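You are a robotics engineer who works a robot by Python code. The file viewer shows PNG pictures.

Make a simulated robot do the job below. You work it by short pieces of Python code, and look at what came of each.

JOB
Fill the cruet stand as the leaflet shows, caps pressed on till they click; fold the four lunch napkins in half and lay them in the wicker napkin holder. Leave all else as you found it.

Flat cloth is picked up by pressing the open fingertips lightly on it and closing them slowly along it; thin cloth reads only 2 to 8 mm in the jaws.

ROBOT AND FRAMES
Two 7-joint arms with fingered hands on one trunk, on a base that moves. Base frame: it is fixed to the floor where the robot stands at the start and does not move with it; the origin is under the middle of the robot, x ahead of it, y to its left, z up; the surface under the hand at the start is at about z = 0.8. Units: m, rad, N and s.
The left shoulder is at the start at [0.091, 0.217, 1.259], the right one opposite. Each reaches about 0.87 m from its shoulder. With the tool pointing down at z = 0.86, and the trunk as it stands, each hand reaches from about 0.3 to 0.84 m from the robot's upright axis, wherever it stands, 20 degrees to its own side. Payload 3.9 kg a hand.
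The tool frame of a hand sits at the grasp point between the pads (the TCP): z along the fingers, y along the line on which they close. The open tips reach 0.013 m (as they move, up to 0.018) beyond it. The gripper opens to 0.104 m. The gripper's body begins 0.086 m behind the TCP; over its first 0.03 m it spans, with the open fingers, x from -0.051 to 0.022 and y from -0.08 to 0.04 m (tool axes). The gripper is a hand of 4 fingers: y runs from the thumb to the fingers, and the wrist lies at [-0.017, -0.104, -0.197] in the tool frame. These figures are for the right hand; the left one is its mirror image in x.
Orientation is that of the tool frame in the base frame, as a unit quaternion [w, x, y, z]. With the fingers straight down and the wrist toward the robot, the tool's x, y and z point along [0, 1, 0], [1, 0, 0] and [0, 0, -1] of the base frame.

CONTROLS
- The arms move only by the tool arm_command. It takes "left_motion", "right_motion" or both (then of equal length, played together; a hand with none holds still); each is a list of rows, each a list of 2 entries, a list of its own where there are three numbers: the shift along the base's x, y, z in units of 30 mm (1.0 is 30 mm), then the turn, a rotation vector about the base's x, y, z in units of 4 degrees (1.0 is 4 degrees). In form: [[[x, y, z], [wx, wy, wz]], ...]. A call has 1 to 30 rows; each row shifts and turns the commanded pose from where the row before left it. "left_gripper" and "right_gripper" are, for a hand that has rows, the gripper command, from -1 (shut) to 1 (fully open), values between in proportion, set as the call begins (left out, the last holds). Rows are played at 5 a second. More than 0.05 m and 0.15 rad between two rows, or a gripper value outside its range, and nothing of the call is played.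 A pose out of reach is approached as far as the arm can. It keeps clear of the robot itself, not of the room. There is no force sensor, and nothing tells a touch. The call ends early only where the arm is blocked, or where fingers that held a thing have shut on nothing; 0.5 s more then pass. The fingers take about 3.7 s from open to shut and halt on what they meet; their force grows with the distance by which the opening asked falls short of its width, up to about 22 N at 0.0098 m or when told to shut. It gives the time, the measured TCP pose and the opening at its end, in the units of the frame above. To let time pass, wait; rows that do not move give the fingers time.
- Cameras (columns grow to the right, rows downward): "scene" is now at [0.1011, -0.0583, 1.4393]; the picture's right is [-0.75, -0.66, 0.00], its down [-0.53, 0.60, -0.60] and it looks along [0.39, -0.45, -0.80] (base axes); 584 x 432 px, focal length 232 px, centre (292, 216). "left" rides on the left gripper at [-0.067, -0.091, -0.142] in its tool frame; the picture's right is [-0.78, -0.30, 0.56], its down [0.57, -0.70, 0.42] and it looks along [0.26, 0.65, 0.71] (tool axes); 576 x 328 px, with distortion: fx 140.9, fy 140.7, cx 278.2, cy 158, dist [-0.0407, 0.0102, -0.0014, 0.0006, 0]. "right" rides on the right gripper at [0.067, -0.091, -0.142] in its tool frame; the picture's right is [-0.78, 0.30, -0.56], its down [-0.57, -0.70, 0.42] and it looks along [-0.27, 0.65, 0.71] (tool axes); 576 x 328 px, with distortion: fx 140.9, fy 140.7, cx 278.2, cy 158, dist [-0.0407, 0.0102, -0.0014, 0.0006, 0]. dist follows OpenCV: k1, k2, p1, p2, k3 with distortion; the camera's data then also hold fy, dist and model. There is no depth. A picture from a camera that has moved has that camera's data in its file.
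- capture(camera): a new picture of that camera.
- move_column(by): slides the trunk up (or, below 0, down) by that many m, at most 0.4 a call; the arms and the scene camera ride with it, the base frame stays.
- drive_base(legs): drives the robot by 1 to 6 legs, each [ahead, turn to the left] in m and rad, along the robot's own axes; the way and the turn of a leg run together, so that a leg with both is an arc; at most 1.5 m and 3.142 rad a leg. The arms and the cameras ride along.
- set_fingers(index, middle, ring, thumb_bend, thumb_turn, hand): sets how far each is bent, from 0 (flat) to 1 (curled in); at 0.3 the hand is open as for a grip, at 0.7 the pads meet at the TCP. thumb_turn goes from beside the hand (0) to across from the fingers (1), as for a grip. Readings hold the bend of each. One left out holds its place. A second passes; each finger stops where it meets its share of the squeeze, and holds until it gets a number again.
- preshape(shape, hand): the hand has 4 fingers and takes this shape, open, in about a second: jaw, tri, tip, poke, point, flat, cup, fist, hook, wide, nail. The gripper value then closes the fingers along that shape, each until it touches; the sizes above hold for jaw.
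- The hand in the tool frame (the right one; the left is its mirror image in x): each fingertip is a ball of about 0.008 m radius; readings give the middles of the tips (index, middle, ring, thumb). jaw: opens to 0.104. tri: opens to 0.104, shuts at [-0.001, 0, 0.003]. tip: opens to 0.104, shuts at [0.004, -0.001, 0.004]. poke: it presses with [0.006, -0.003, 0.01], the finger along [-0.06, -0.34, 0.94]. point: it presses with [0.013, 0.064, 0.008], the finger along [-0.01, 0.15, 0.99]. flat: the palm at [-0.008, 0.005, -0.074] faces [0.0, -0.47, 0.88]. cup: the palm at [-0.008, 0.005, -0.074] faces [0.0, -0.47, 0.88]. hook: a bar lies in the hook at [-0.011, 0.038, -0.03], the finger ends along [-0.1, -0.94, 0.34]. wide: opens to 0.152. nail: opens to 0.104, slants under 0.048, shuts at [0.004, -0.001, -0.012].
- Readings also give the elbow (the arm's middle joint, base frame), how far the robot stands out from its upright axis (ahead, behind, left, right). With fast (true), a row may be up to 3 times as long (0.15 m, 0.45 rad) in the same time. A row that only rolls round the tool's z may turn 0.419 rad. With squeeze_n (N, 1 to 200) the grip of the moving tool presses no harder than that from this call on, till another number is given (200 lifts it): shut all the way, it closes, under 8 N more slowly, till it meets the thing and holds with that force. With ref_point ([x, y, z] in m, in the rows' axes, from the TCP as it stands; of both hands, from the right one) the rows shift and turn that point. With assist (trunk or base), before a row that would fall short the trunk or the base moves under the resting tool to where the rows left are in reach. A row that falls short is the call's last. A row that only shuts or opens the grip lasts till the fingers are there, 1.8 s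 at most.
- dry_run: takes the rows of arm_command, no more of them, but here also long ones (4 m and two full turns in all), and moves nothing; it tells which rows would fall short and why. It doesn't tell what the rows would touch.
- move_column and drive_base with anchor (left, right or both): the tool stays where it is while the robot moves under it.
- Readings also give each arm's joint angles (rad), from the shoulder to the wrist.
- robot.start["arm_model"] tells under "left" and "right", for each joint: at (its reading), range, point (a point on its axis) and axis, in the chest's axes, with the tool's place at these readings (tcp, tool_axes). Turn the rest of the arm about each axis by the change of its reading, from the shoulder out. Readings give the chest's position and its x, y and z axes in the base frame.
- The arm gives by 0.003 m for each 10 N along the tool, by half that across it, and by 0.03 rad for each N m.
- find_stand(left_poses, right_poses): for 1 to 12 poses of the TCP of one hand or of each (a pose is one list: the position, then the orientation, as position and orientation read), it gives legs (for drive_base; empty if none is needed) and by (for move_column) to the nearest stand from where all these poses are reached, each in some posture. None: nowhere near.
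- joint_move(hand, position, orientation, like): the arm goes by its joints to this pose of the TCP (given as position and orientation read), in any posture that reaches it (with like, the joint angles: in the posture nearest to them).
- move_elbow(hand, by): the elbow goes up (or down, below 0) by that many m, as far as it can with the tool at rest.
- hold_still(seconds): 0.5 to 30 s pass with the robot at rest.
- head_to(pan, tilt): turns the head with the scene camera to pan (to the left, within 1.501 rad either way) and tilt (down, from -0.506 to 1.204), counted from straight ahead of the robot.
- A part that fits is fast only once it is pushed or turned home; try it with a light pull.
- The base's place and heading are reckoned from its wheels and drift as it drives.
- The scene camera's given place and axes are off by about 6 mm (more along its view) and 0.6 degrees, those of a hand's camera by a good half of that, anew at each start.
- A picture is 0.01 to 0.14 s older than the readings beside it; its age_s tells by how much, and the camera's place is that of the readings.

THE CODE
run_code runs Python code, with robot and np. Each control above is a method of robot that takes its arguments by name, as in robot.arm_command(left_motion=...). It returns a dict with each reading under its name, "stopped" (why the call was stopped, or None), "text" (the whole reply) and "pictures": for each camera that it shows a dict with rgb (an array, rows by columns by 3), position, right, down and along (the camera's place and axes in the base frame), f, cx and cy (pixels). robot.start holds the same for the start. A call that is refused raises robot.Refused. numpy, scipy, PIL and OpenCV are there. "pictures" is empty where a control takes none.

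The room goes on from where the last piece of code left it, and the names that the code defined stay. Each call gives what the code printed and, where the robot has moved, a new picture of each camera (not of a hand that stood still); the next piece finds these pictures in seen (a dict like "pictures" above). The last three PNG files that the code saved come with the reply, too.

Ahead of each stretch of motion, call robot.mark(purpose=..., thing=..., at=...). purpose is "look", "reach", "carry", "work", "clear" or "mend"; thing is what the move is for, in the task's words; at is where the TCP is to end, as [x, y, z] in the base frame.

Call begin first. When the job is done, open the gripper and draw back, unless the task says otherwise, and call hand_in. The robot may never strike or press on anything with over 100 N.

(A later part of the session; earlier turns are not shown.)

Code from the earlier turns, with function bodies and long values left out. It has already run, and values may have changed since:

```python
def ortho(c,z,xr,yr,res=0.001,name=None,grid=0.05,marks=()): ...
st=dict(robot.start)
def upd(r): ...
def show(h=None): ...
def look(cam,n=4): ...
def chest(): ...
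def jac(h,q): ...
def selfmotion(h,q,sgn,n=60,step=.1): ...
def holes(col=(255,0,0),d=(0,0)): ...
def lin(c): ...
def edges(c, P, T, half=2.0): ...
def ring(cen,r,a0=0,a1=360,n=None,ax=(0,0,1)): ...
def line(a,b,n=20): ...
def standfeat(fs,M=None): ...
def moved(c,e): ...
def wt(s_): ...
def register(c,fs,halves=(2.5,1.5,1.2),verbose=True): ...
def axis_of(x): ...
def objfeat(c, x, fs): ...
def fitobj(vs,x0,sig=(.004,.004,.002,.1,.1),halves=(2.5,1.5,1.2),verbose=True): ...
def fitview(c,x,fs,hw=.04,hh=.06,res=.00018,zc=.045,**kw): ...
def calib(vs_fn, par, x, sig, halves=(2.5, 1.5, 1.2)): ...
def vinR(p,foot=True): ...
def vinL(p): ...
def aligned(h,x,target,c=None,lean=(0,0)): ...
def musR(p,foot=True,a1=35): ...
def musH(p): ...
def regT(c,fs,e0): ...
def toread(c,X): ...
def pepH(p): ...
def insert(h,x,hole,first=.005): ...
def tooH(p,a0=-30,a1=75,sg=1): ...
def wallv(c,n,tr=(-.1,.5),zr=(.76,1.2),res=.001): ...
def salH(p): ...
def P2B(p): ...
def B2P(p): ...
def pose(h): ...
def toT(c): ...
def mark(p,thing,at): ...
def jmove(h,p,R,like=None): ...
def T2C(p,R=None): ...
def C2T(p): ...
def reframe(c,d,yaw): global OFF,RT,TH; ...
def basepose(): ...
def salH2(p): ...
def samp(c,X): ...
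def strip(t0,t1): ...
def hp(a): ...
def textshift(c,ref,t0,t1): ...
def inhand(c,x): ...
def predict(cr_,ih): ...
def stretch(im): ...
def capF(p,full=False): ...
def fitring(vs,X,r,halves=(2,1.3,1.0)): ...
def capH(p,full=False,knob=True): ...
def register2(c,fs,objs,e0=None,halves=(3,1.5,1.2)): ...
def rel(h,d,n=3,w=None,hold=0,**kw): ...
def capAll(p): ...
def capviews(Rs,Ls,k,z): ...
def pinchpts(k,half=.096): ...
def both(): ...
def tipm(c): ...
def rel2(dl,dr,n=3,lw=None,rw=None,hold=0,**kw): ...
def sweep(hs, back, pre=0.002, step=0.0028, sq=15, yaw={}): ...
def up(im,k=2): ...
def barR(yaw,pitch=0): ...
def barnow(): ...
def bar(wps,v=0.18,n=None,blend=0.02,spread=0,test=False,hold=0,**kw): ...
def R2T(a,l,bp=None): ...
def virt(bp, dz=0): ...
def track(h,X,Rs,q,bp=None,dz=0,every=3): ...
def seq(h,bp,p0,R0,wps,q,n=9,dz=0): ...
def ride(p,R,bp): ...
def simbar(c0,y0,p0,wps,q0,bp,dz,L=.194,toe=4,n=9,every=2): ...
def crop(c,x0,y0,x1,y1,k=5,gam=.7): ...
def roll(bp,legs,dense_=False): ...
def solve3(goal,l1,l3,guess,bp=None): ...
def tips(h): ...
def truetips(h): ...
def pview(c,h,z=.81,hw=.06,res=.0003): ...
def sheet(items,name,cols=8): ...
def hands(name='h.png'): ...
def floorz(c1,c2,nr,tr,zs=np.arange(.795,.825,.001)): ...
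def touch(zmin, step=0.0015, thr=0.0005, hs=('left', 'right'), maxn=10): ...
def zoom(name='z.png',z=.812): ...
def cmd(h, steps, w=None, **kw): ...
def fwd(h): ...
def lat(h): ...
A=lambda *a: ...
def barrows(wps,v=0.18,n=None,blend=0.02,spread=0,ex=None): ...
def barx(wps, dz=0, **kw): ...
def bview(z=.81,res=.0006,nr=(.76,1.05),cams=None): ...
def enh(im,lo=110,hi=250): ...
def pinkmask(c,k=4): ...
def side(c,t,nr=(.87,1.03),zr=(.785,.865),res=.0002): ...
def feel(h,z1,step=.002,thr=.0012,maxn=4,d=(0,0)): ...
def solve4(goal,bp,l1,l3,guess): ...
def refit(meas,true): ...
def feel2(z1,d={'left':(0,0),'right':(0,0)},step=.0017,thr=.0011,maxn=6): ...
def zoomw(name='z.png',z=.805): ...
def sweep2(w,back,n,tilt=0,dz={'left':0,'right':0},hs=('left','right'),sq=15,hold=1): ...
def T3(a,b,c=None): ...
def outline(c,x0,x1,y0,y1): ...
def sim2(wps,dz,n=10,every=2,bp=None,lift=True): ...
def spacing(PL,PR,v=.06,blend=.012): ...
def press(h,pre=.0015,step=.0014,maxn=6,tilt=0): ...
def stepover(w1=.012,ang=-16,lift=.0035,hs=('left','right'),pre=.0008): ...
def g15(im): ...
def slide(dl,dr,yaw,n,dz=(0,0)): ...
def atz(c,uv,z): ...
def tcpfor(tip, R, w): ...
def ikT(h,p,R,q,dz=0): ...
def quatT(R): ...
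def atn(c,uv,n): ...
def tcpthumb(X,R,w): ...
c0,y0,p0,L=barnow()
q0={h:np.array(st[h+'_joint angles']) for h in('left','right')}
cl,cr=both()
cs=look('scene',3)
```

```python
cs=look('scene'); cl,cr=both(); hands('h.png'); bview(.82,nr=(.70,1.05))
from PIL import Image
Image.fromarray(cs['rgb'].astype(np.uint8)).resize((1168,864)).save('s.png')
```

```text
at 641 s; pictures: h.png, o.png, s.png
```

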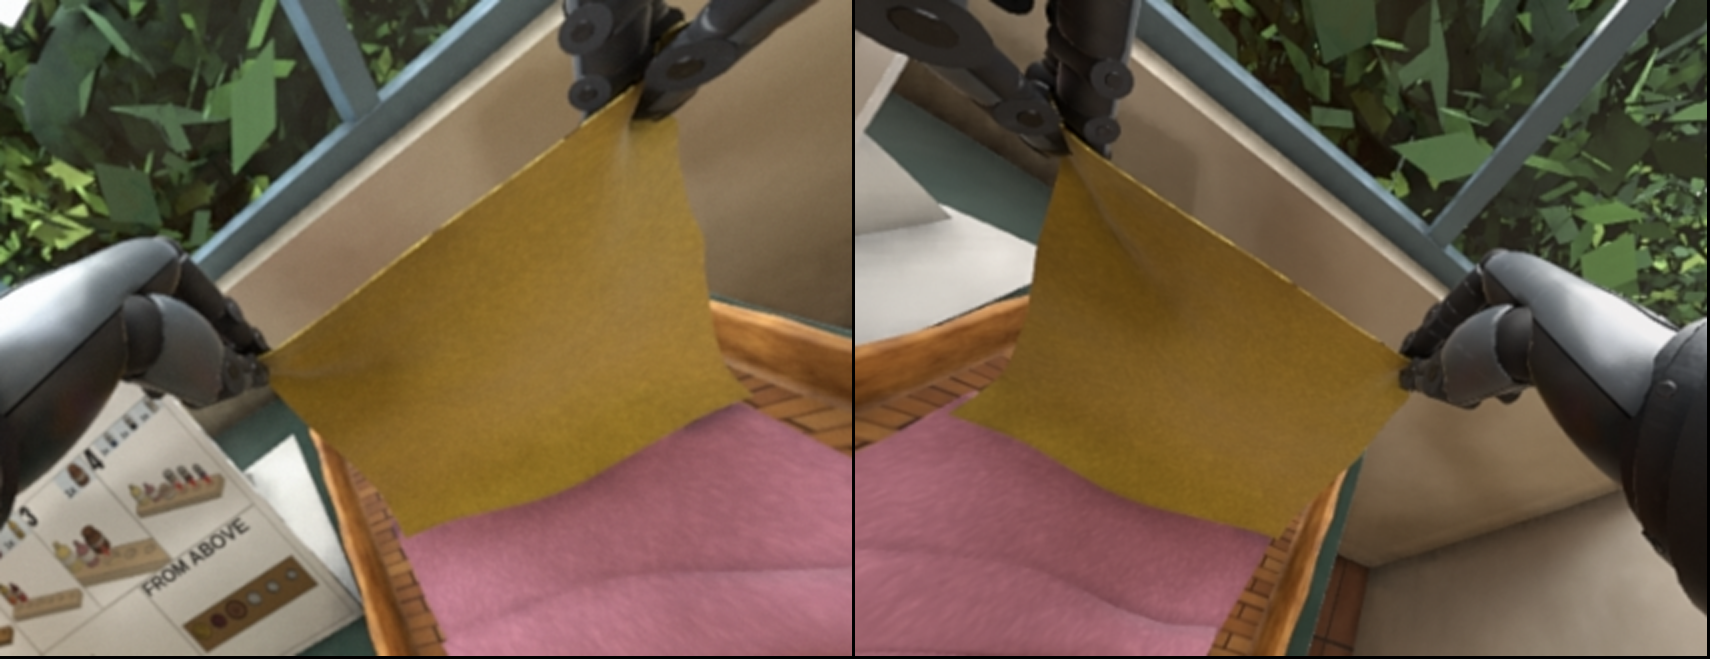

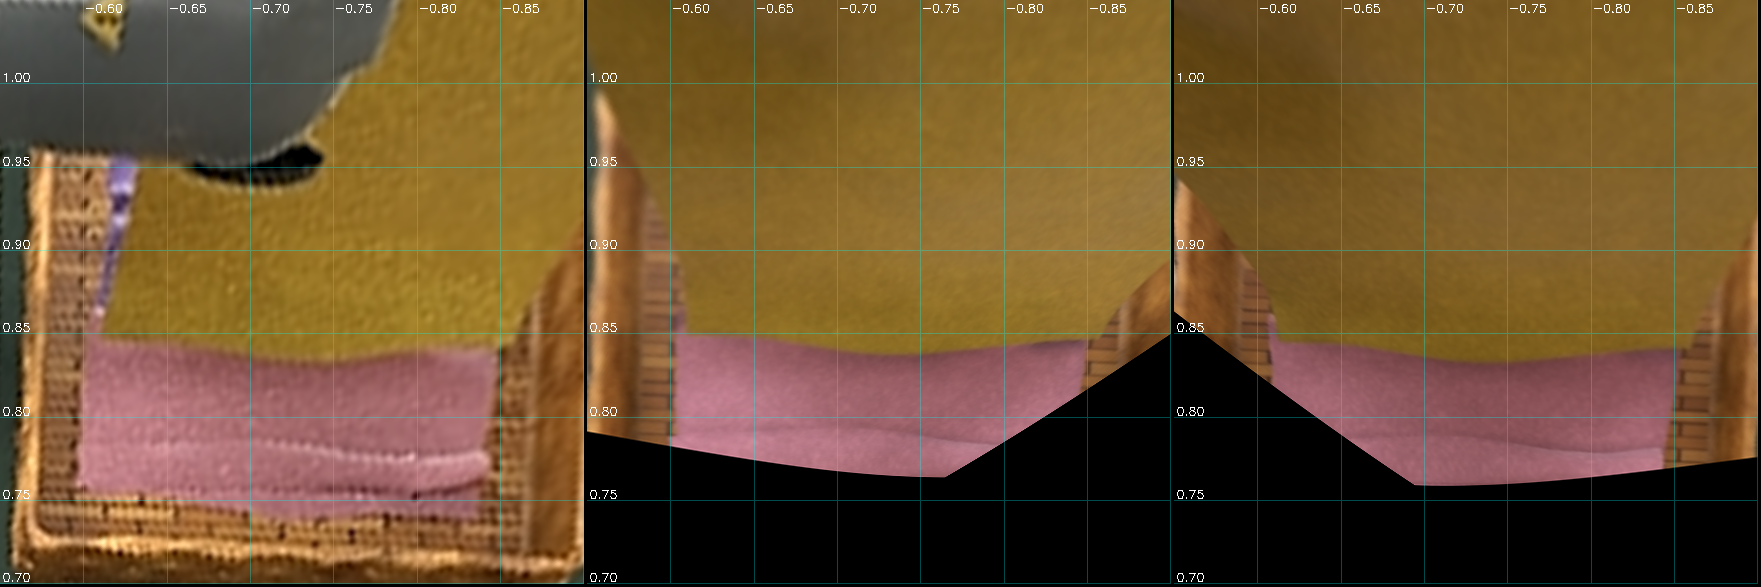

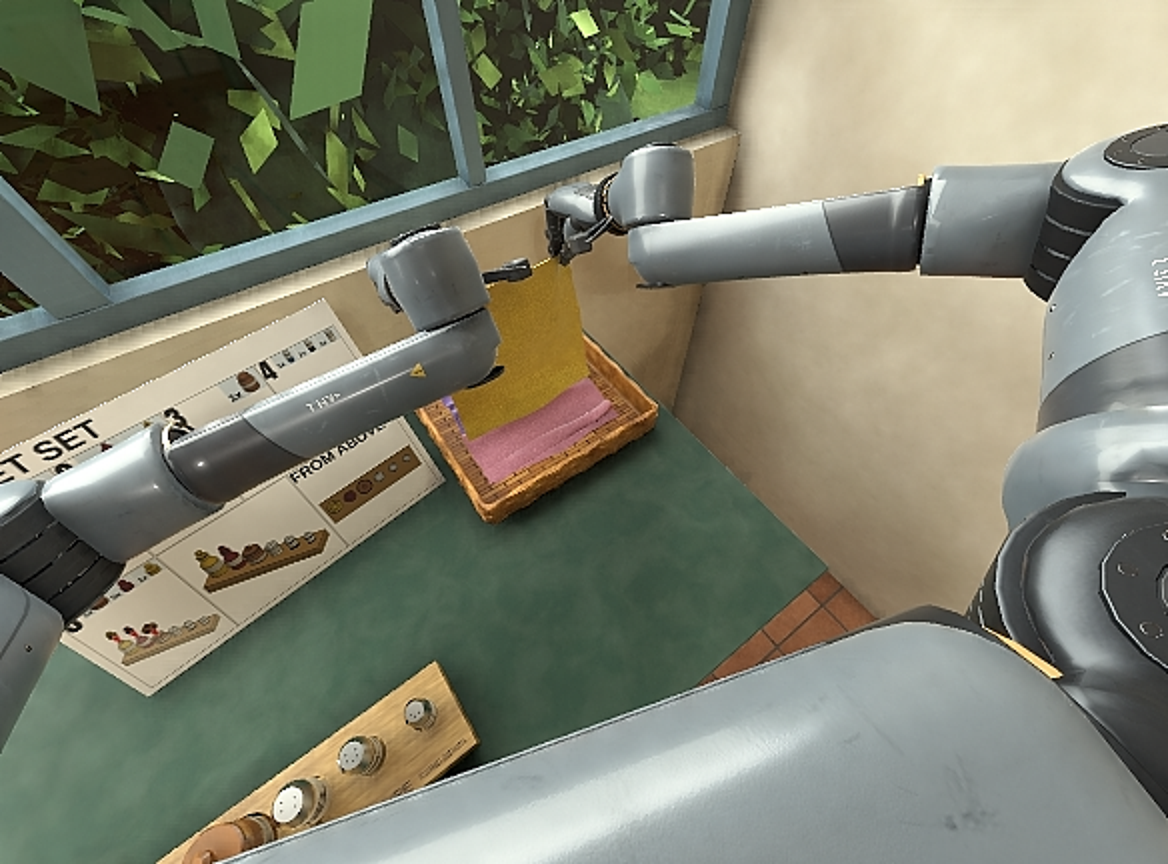

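```python
mark('work','yellow napkin',[.975,-.737,.925])
bar([([.908,-.734,1.031],-3,-17),([.968,-.737,.935],-3,-20)],v=.06)
cs=look('scene'); cl,cr=both(); hands('h.png'); bview(.822,nr=(.74,1.05))
```

```text
left t 643.9 pos [ 0.9724 -0.6283  0.9371] rot [  0.  -19.9  -1.9] w 0.0 q [0.97, 0.48, -1.23, 1.38, 0.08, -1.33, 1.64]
right t 643.9 pos [ 0.9621 -0.846   0.933 ] rot [ -0.  -20.   -2.1] w 0.0 q [1.13, 0.84, -1.5, 1.23, 0.43, -0.28, 1.24]
bar (array([ 0.96728813, -0.73719346,  0.93505   ]), np.float64(-2.7136077814407766), np.float64(-19.91196890930855), np.float64(0.2179727276518784))
at 644 s; pictures: scene, right, left, h.png, o.png
```

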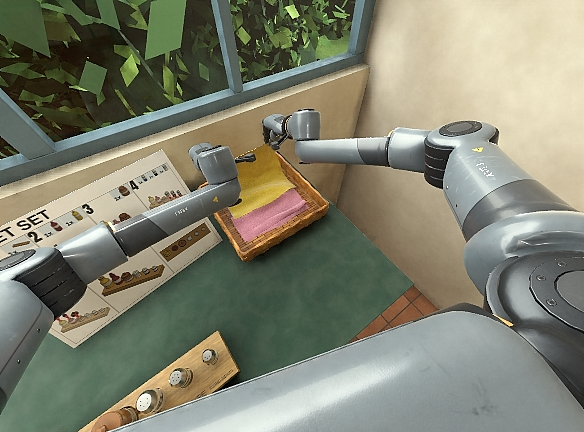

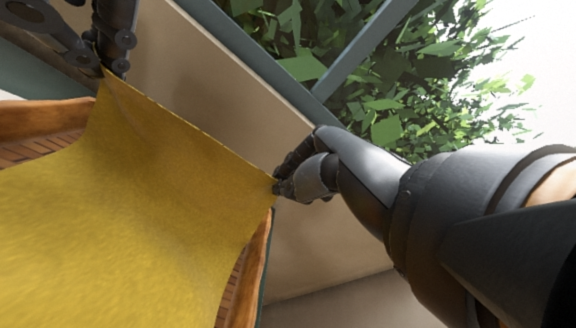

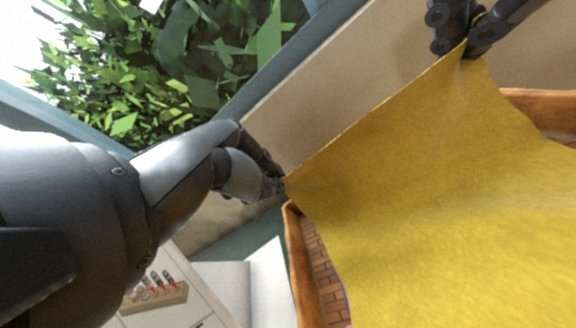

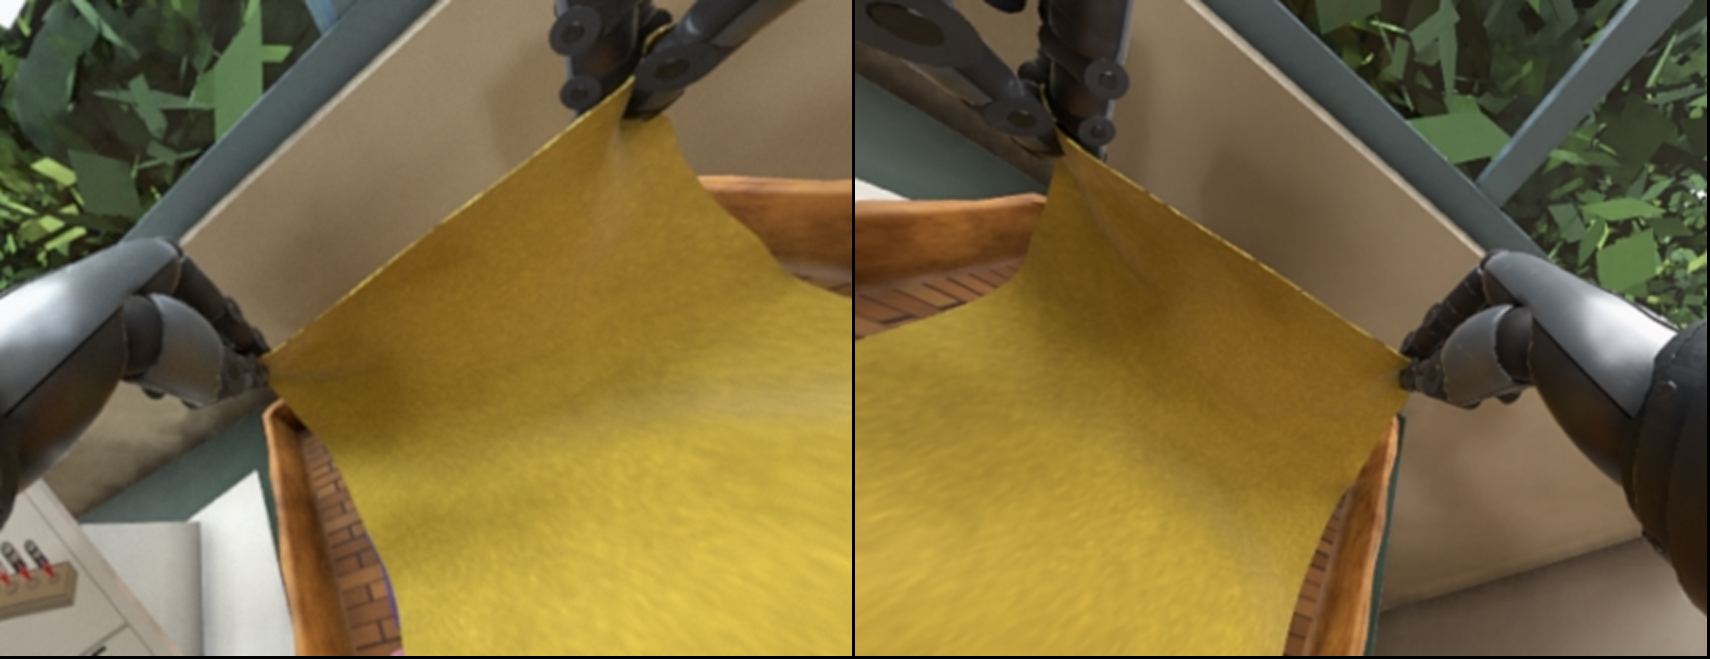

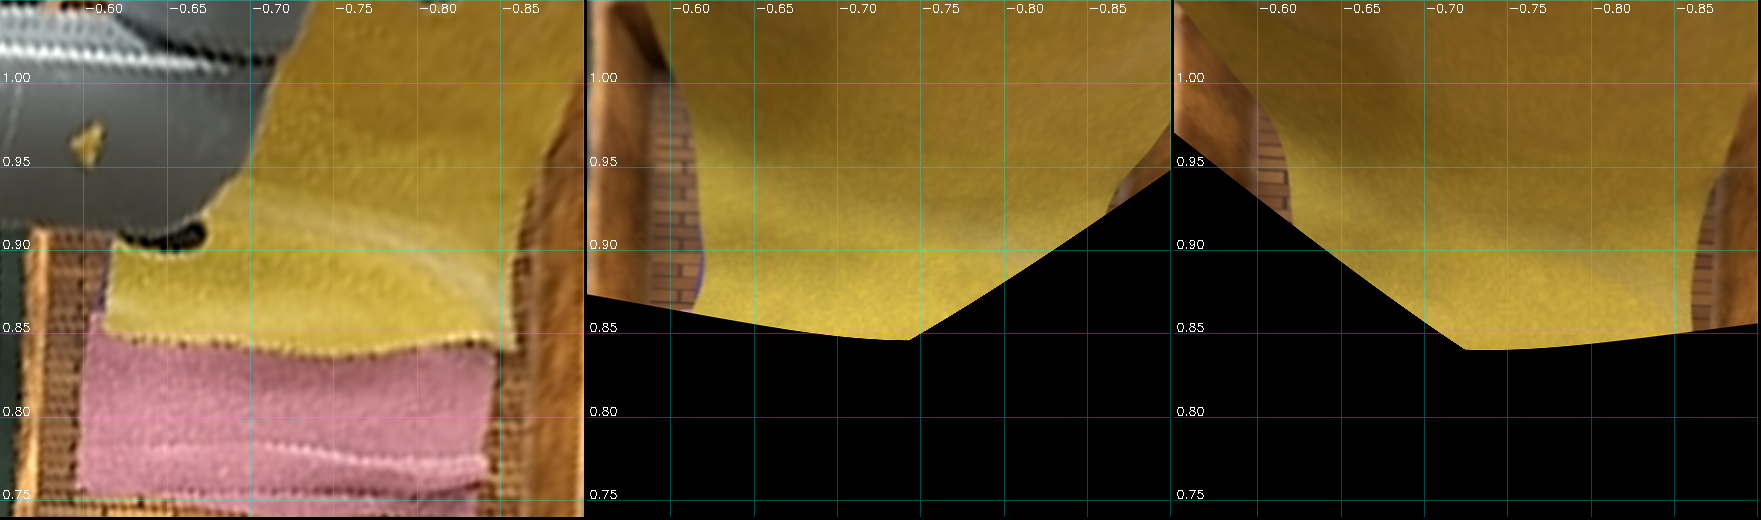

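```python
mark('work','yellow napkin',[.88,-.734,.853])
bar([([.955,-.737,.915],-3,-23),([.92,-.736,.893],-3,-28),([.880,-.735,.855],-3,-35)],v=.05)
cs=look('scene'); cl,cr=both(); hands('h.png'); bview(.824,nr=(.74,1.05))
```

```text
left t 647.6 pos [ 0.8843 -0.626   0.8573] rot [ -0.5 -35.   -2.1] w 0.0 q [0.81, 0.4, -1.48, 1.38, -0.36, -1.47, 1.98]
right t 647.6 pos [ 0.874  -0.8435  0.853 ] rot [ -0.4 -35.   -2. ] w 0.0 q [0.32, 0.58, -0.62, 1.29, -0.51, -0.09, 1.24]
bar (array([ 0.87912019, -0.73474814,  0.85515   ]), np.float64(-2.701561049367888), np.float64(-35.01231321931491), np.float64(0.2178428103013731))
at 648 s; pictures: scene, right, left, h.png, o.png
```

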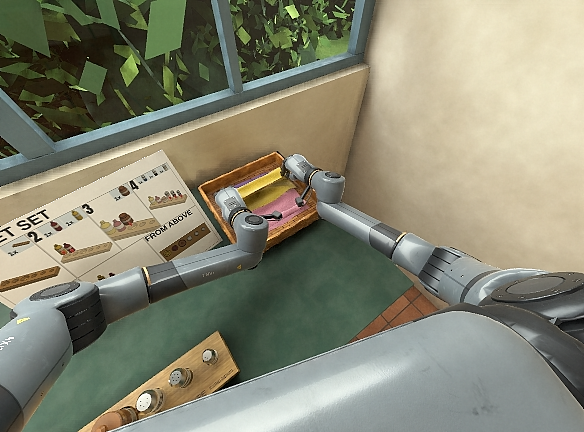

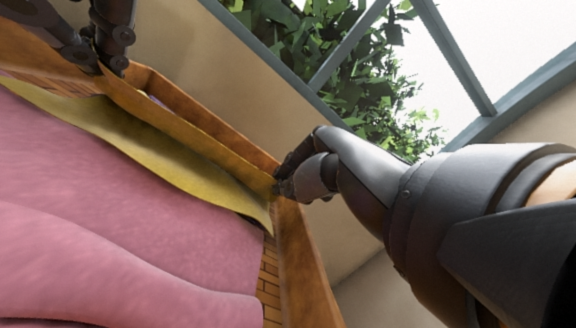

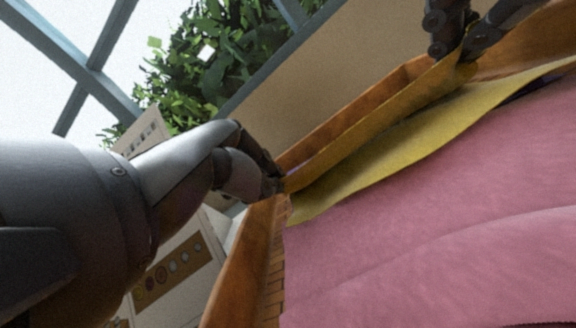

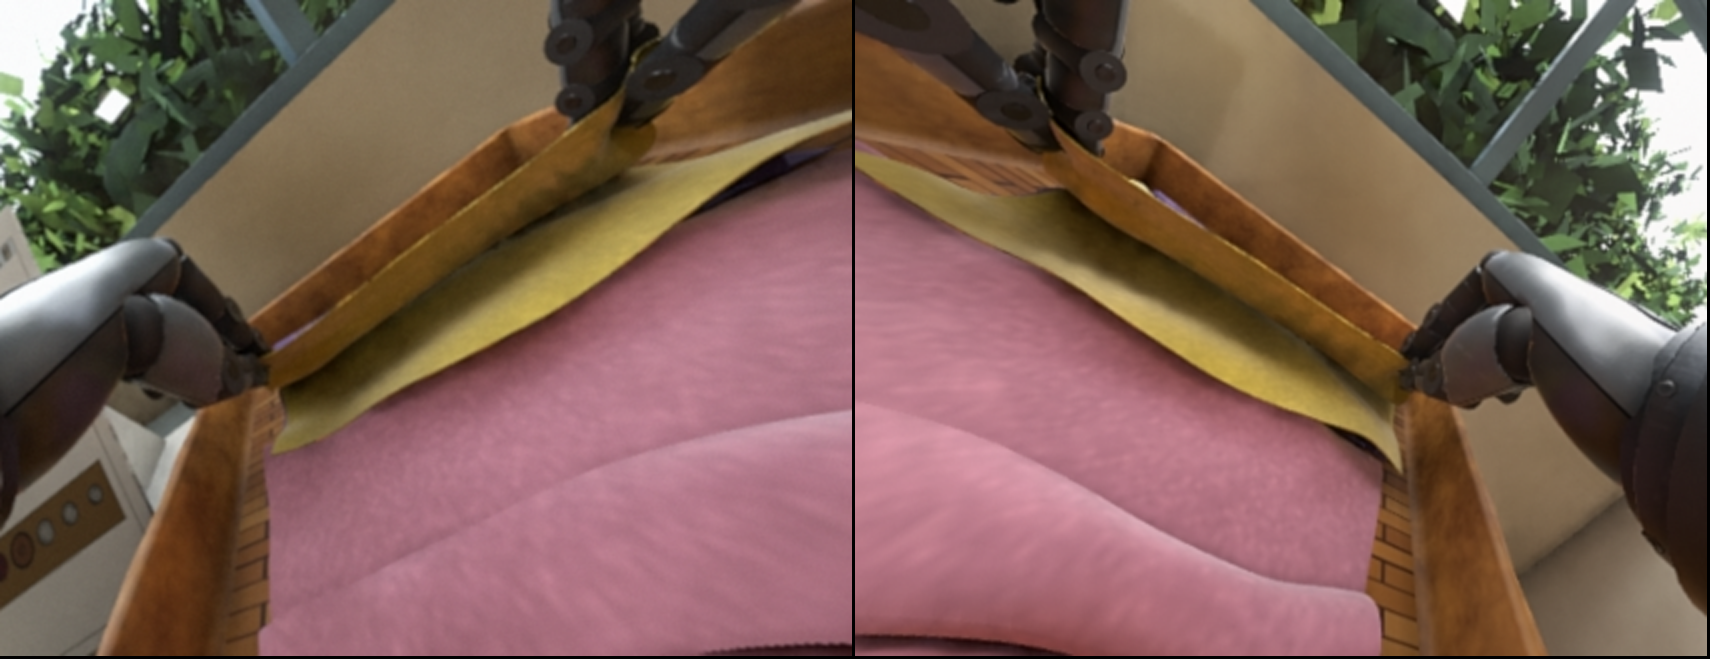

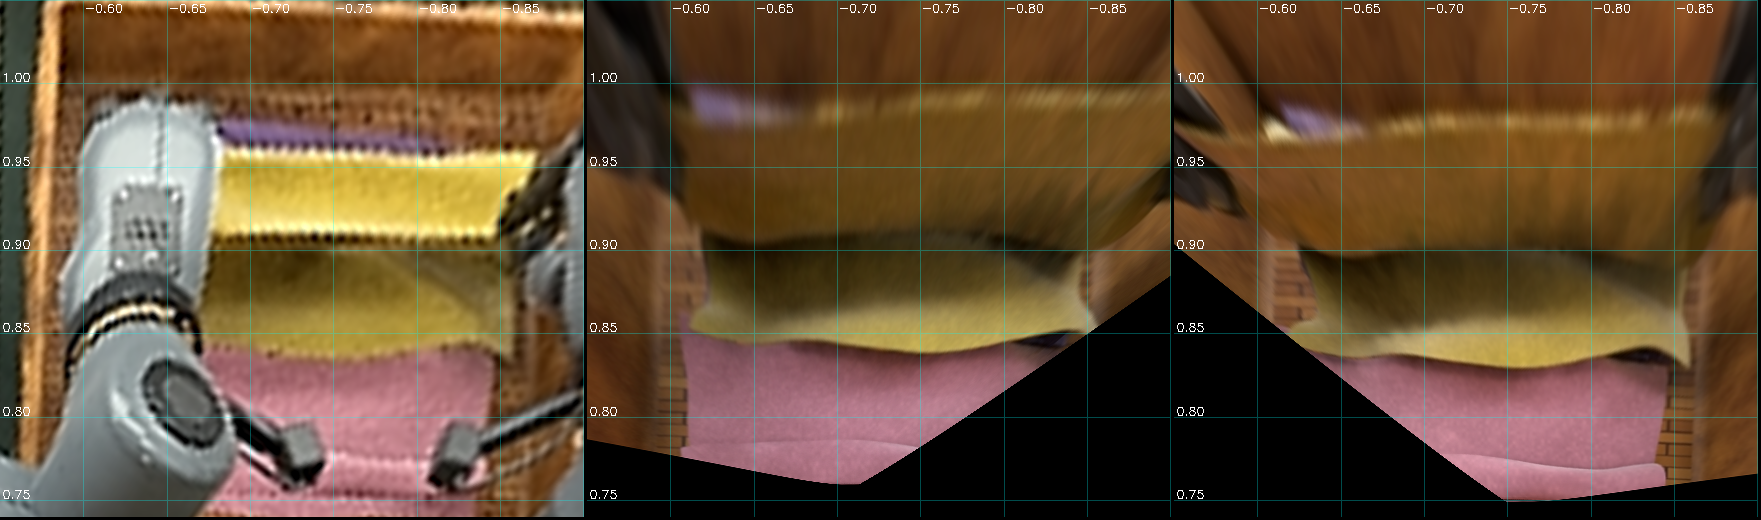

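```python
sheet([ortho(c,z,(.80,1.0),(-.90,-.57),.0006,grid=.05) for z in (.852,.862) for c in (cs,cl,cr)],'o.png',3)
Image.fromarray(crop(cs,205,145,335,240,9,1.0)).save('s.png')
sheet([crop(cl,380,0,576,130,4),crop(cr,0,0,196,130,4),crop(cl,230,130,426,260,4),crop(cr,150,130,346,260,4)],'h.png',2)
```

```text
at 648 s; pictures: o.png, s.png, h.png
```

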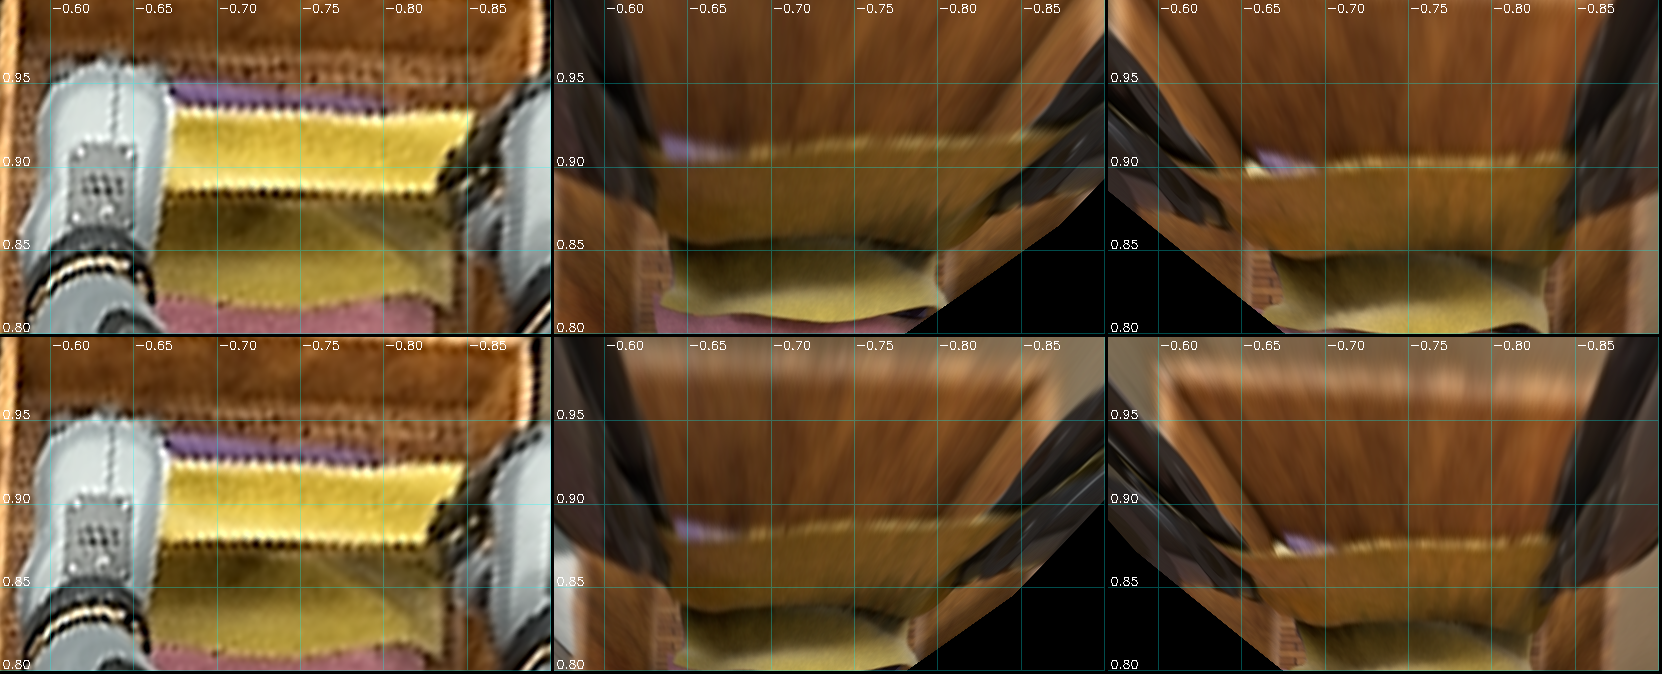

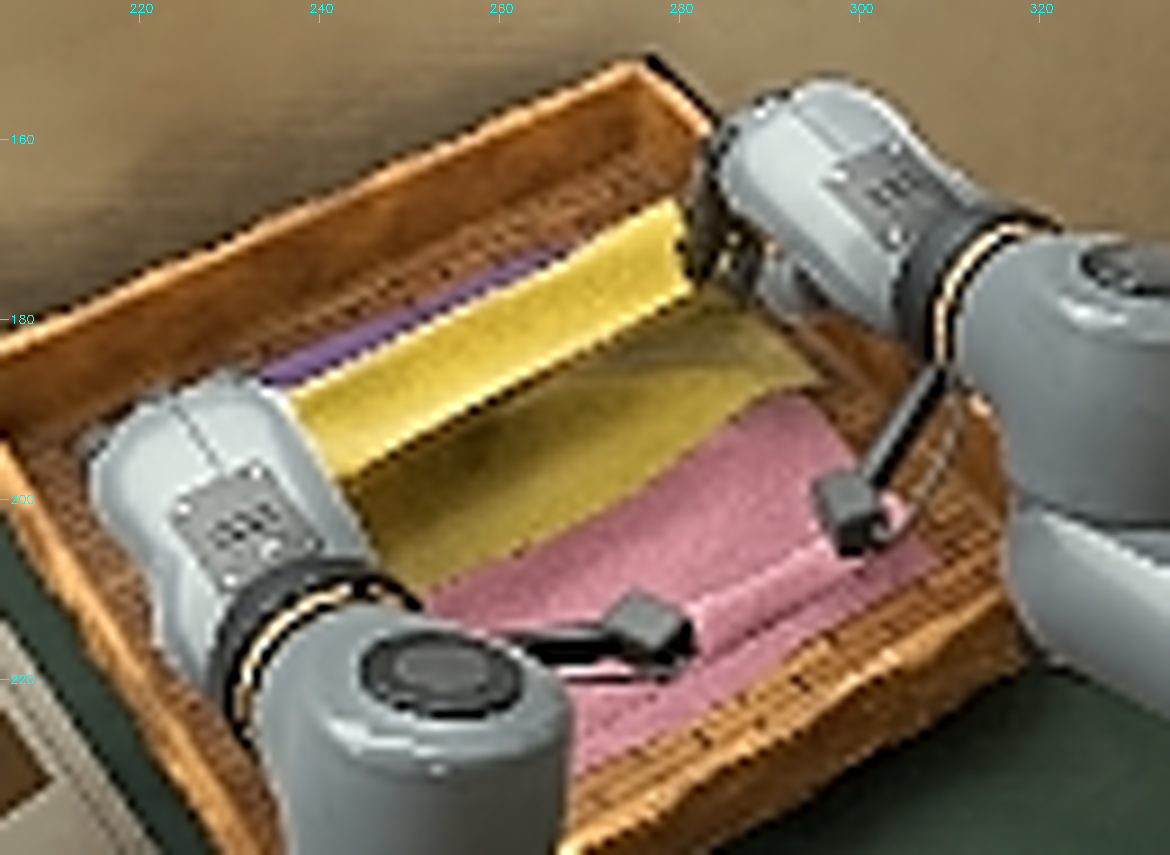

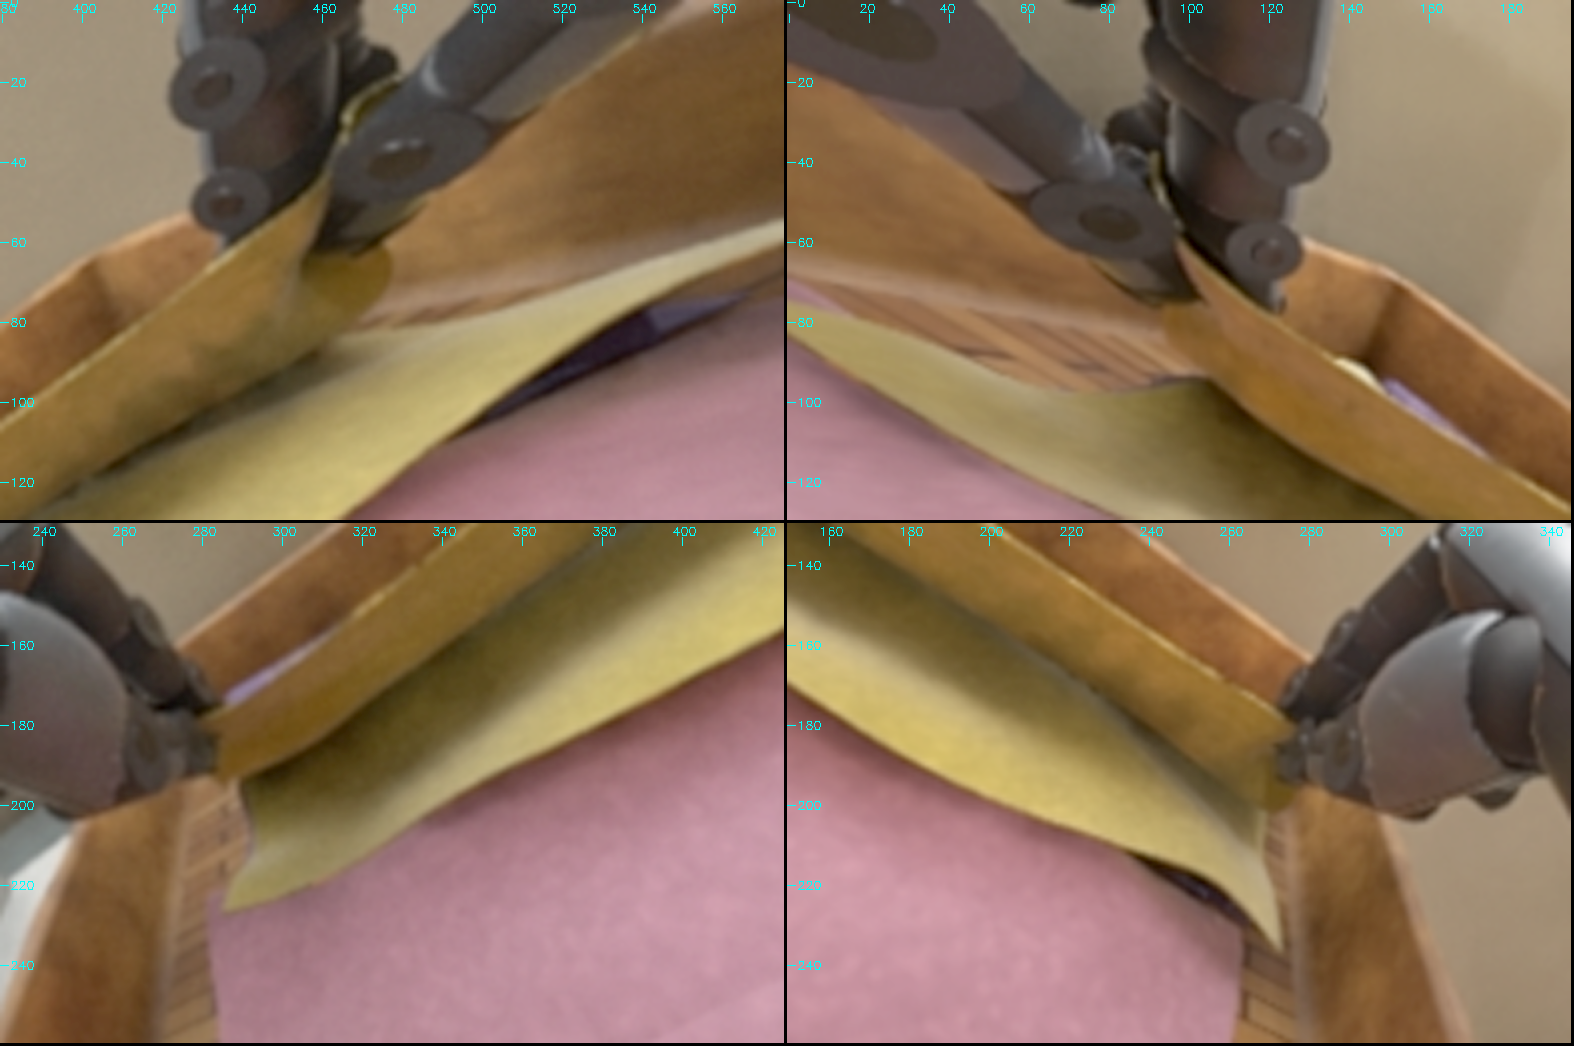

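```python
mark('work','yellow napkin',[.85,-.734,.846])
bar([([.851,-.734,.846],-3,-35)],v=.03)
cs=look('scene'); cl,cr=both(); hands('h.png')
sheet([ortho(c,z,(.80,1.0),(-.90,-.57),.0006,grid=.05) for z in (.822,.852) for c in (cs,cl,cr)],'o.png',3)
Image.fromarray(crop(cs,205,145,335,240,9,1.0)).save('s.png')
```

```text
left t 649.4 pos [ 0.8573 -0.6247  0.8482] rot [ -0.6 -35.   -2.2] w 0.0 q [0.77, 0.39, -1.5, 1.41, -0.39, -1.52, 1.99]
right t 649.4 pos [ 0.8466 -0.8427  0.8451] rot [ -0.7 -35.   -2.4] w 0.0 q [0.22, 0.59, -0.57, 1.37, -0.54, -0.1, 1.22]
bar (array([ 0.85196885, -0.73369129,  0.84665   ]), np.float64(-2.8083372573496694), np.float64(-35.02647109569135), np.float64(0.21835608532852924))
at 649 s; pictures: scene, right, left, h.png, o.png, s.png
```

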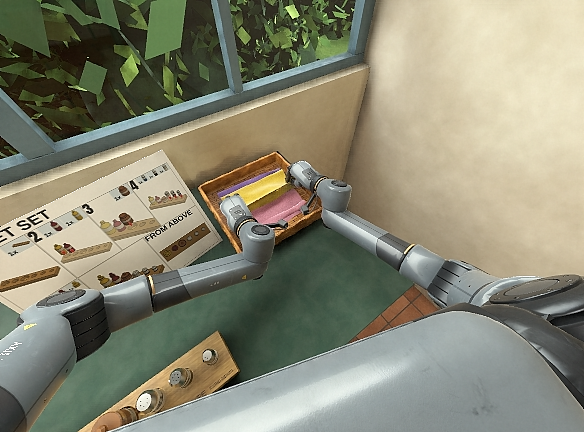

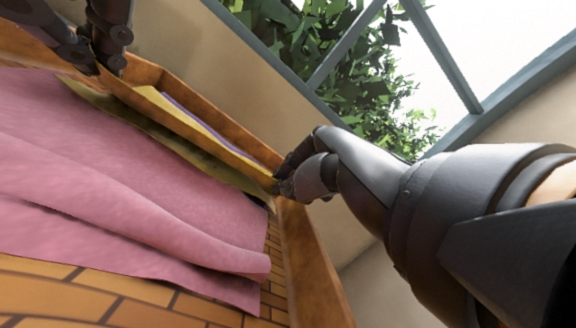

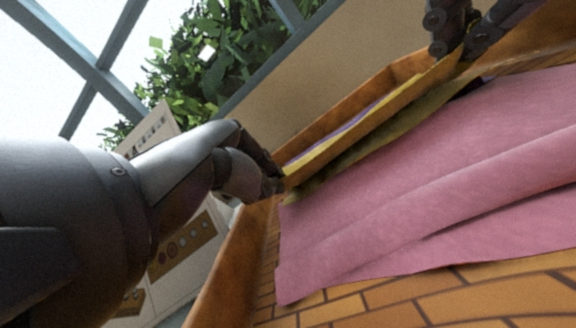

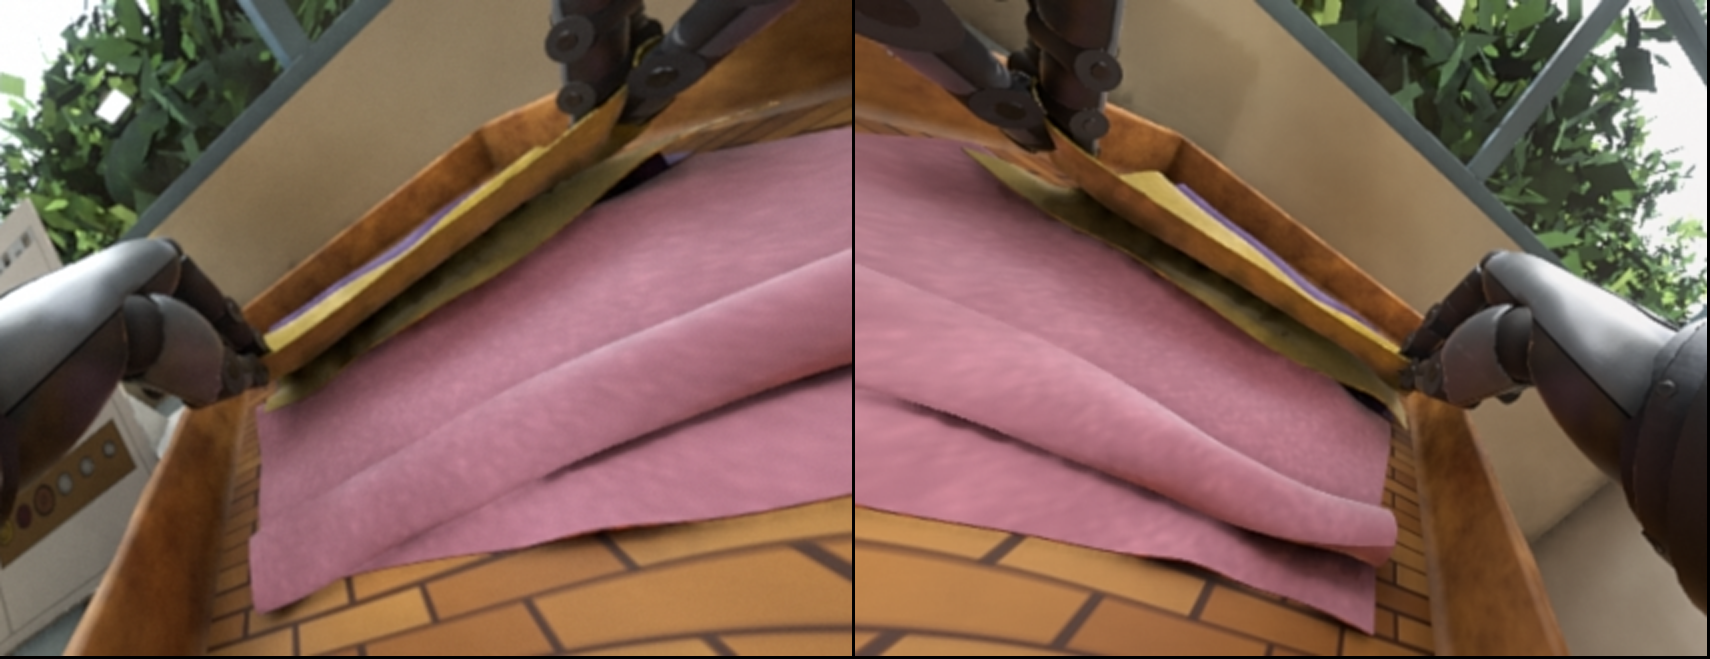

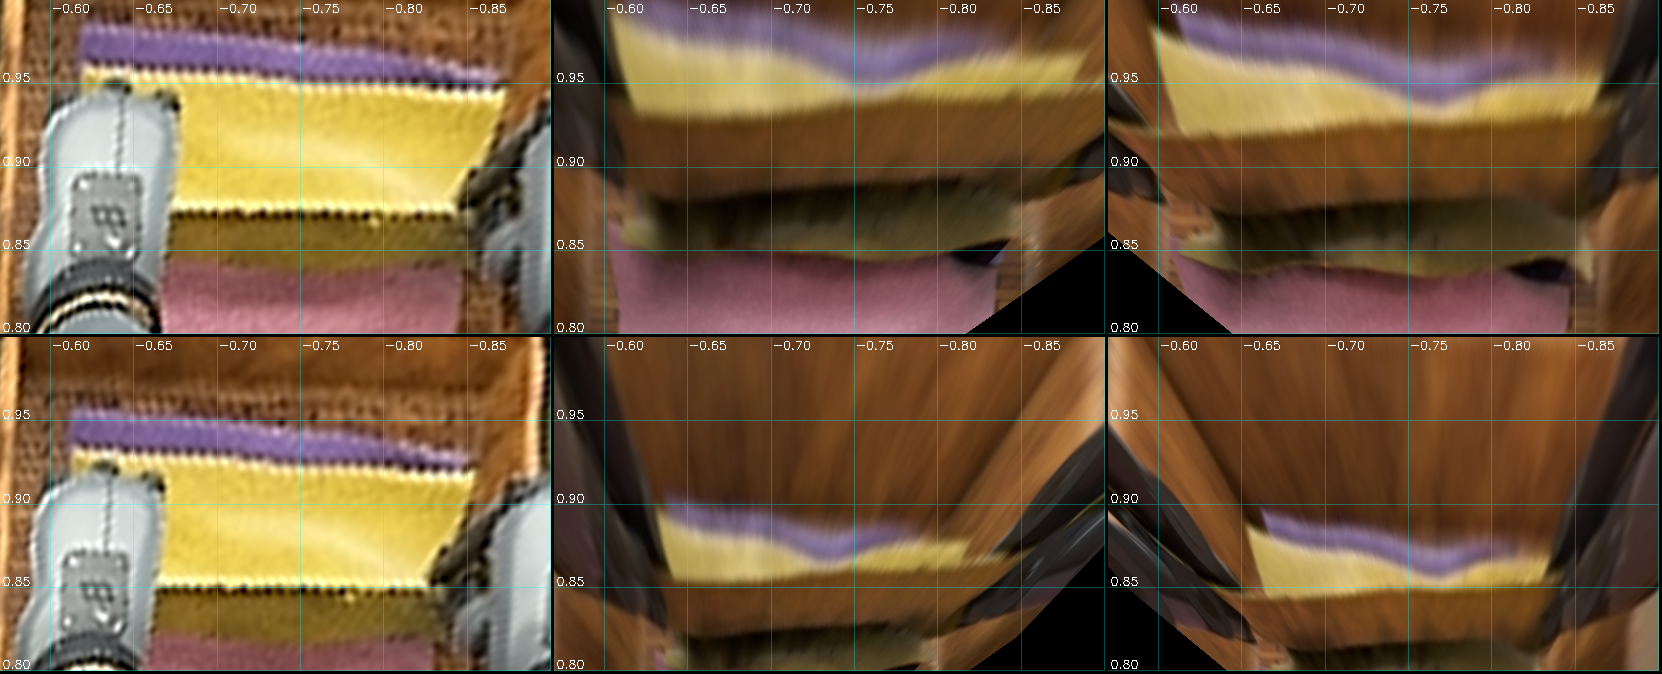

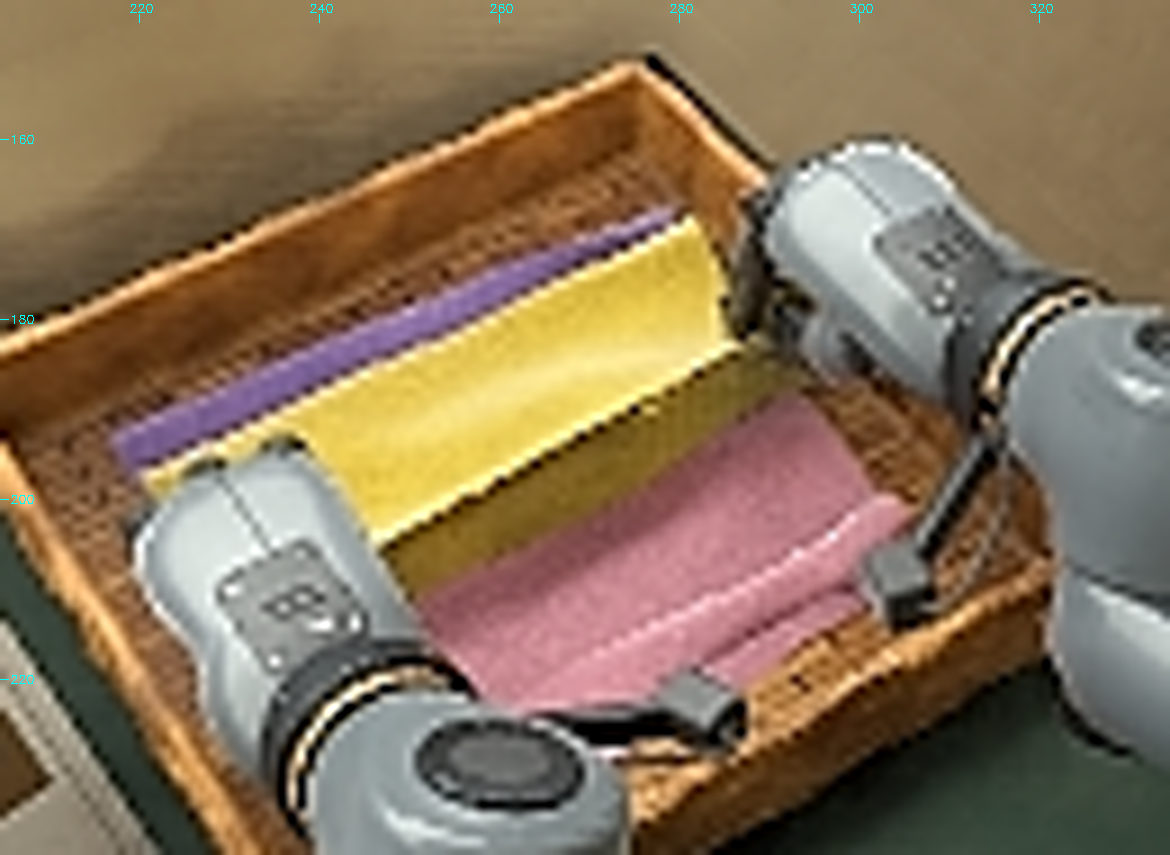

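```python
mark('clear','yellow napkin',[.815,-.734,.91])
rel2([-.003,0,.004],[-.003,0,.004],n=5,lw=.03,rw=.03,hold=1)
bar([([.826,-.7335,.859],-3,-35),([.815,-.7335,.91],-3,-28)],v=.06,blend=.008)
cs=look('scene'); cl,cr=both(); hands('h.png')
bview(.822,nr=(.72,1.02))
Image.fromarray(crop(cs,205,145,335,240,9,1.0)).save('s.png')
```

```text
left t 653.7 pos [ 0.8204 -0.6242  0.9123] rot [ -0.5 -28.1  -2.4] w 0.03 q [0.79, 0.45, -1.4, 1.72, -0.26, -1.67, 1.82]
right t 653.7 pos [ 0.8086 -0.8432  0.9078] rot [ -0.5 -28.4  -2.7] w 0.0304 q [0.36, 1.05, -0.87, 1.75, -0.24, -0.35, 1.37]
bar (array([ 0.81448058, -0.73367398,  0.91005   ]), np.float64(-3.090368056953181), np.float64(-28.223539181174846), np.float64(0.21935993253098887))
at 654 s; pictures: scene, right, left, h.png, o.png, s.png
```

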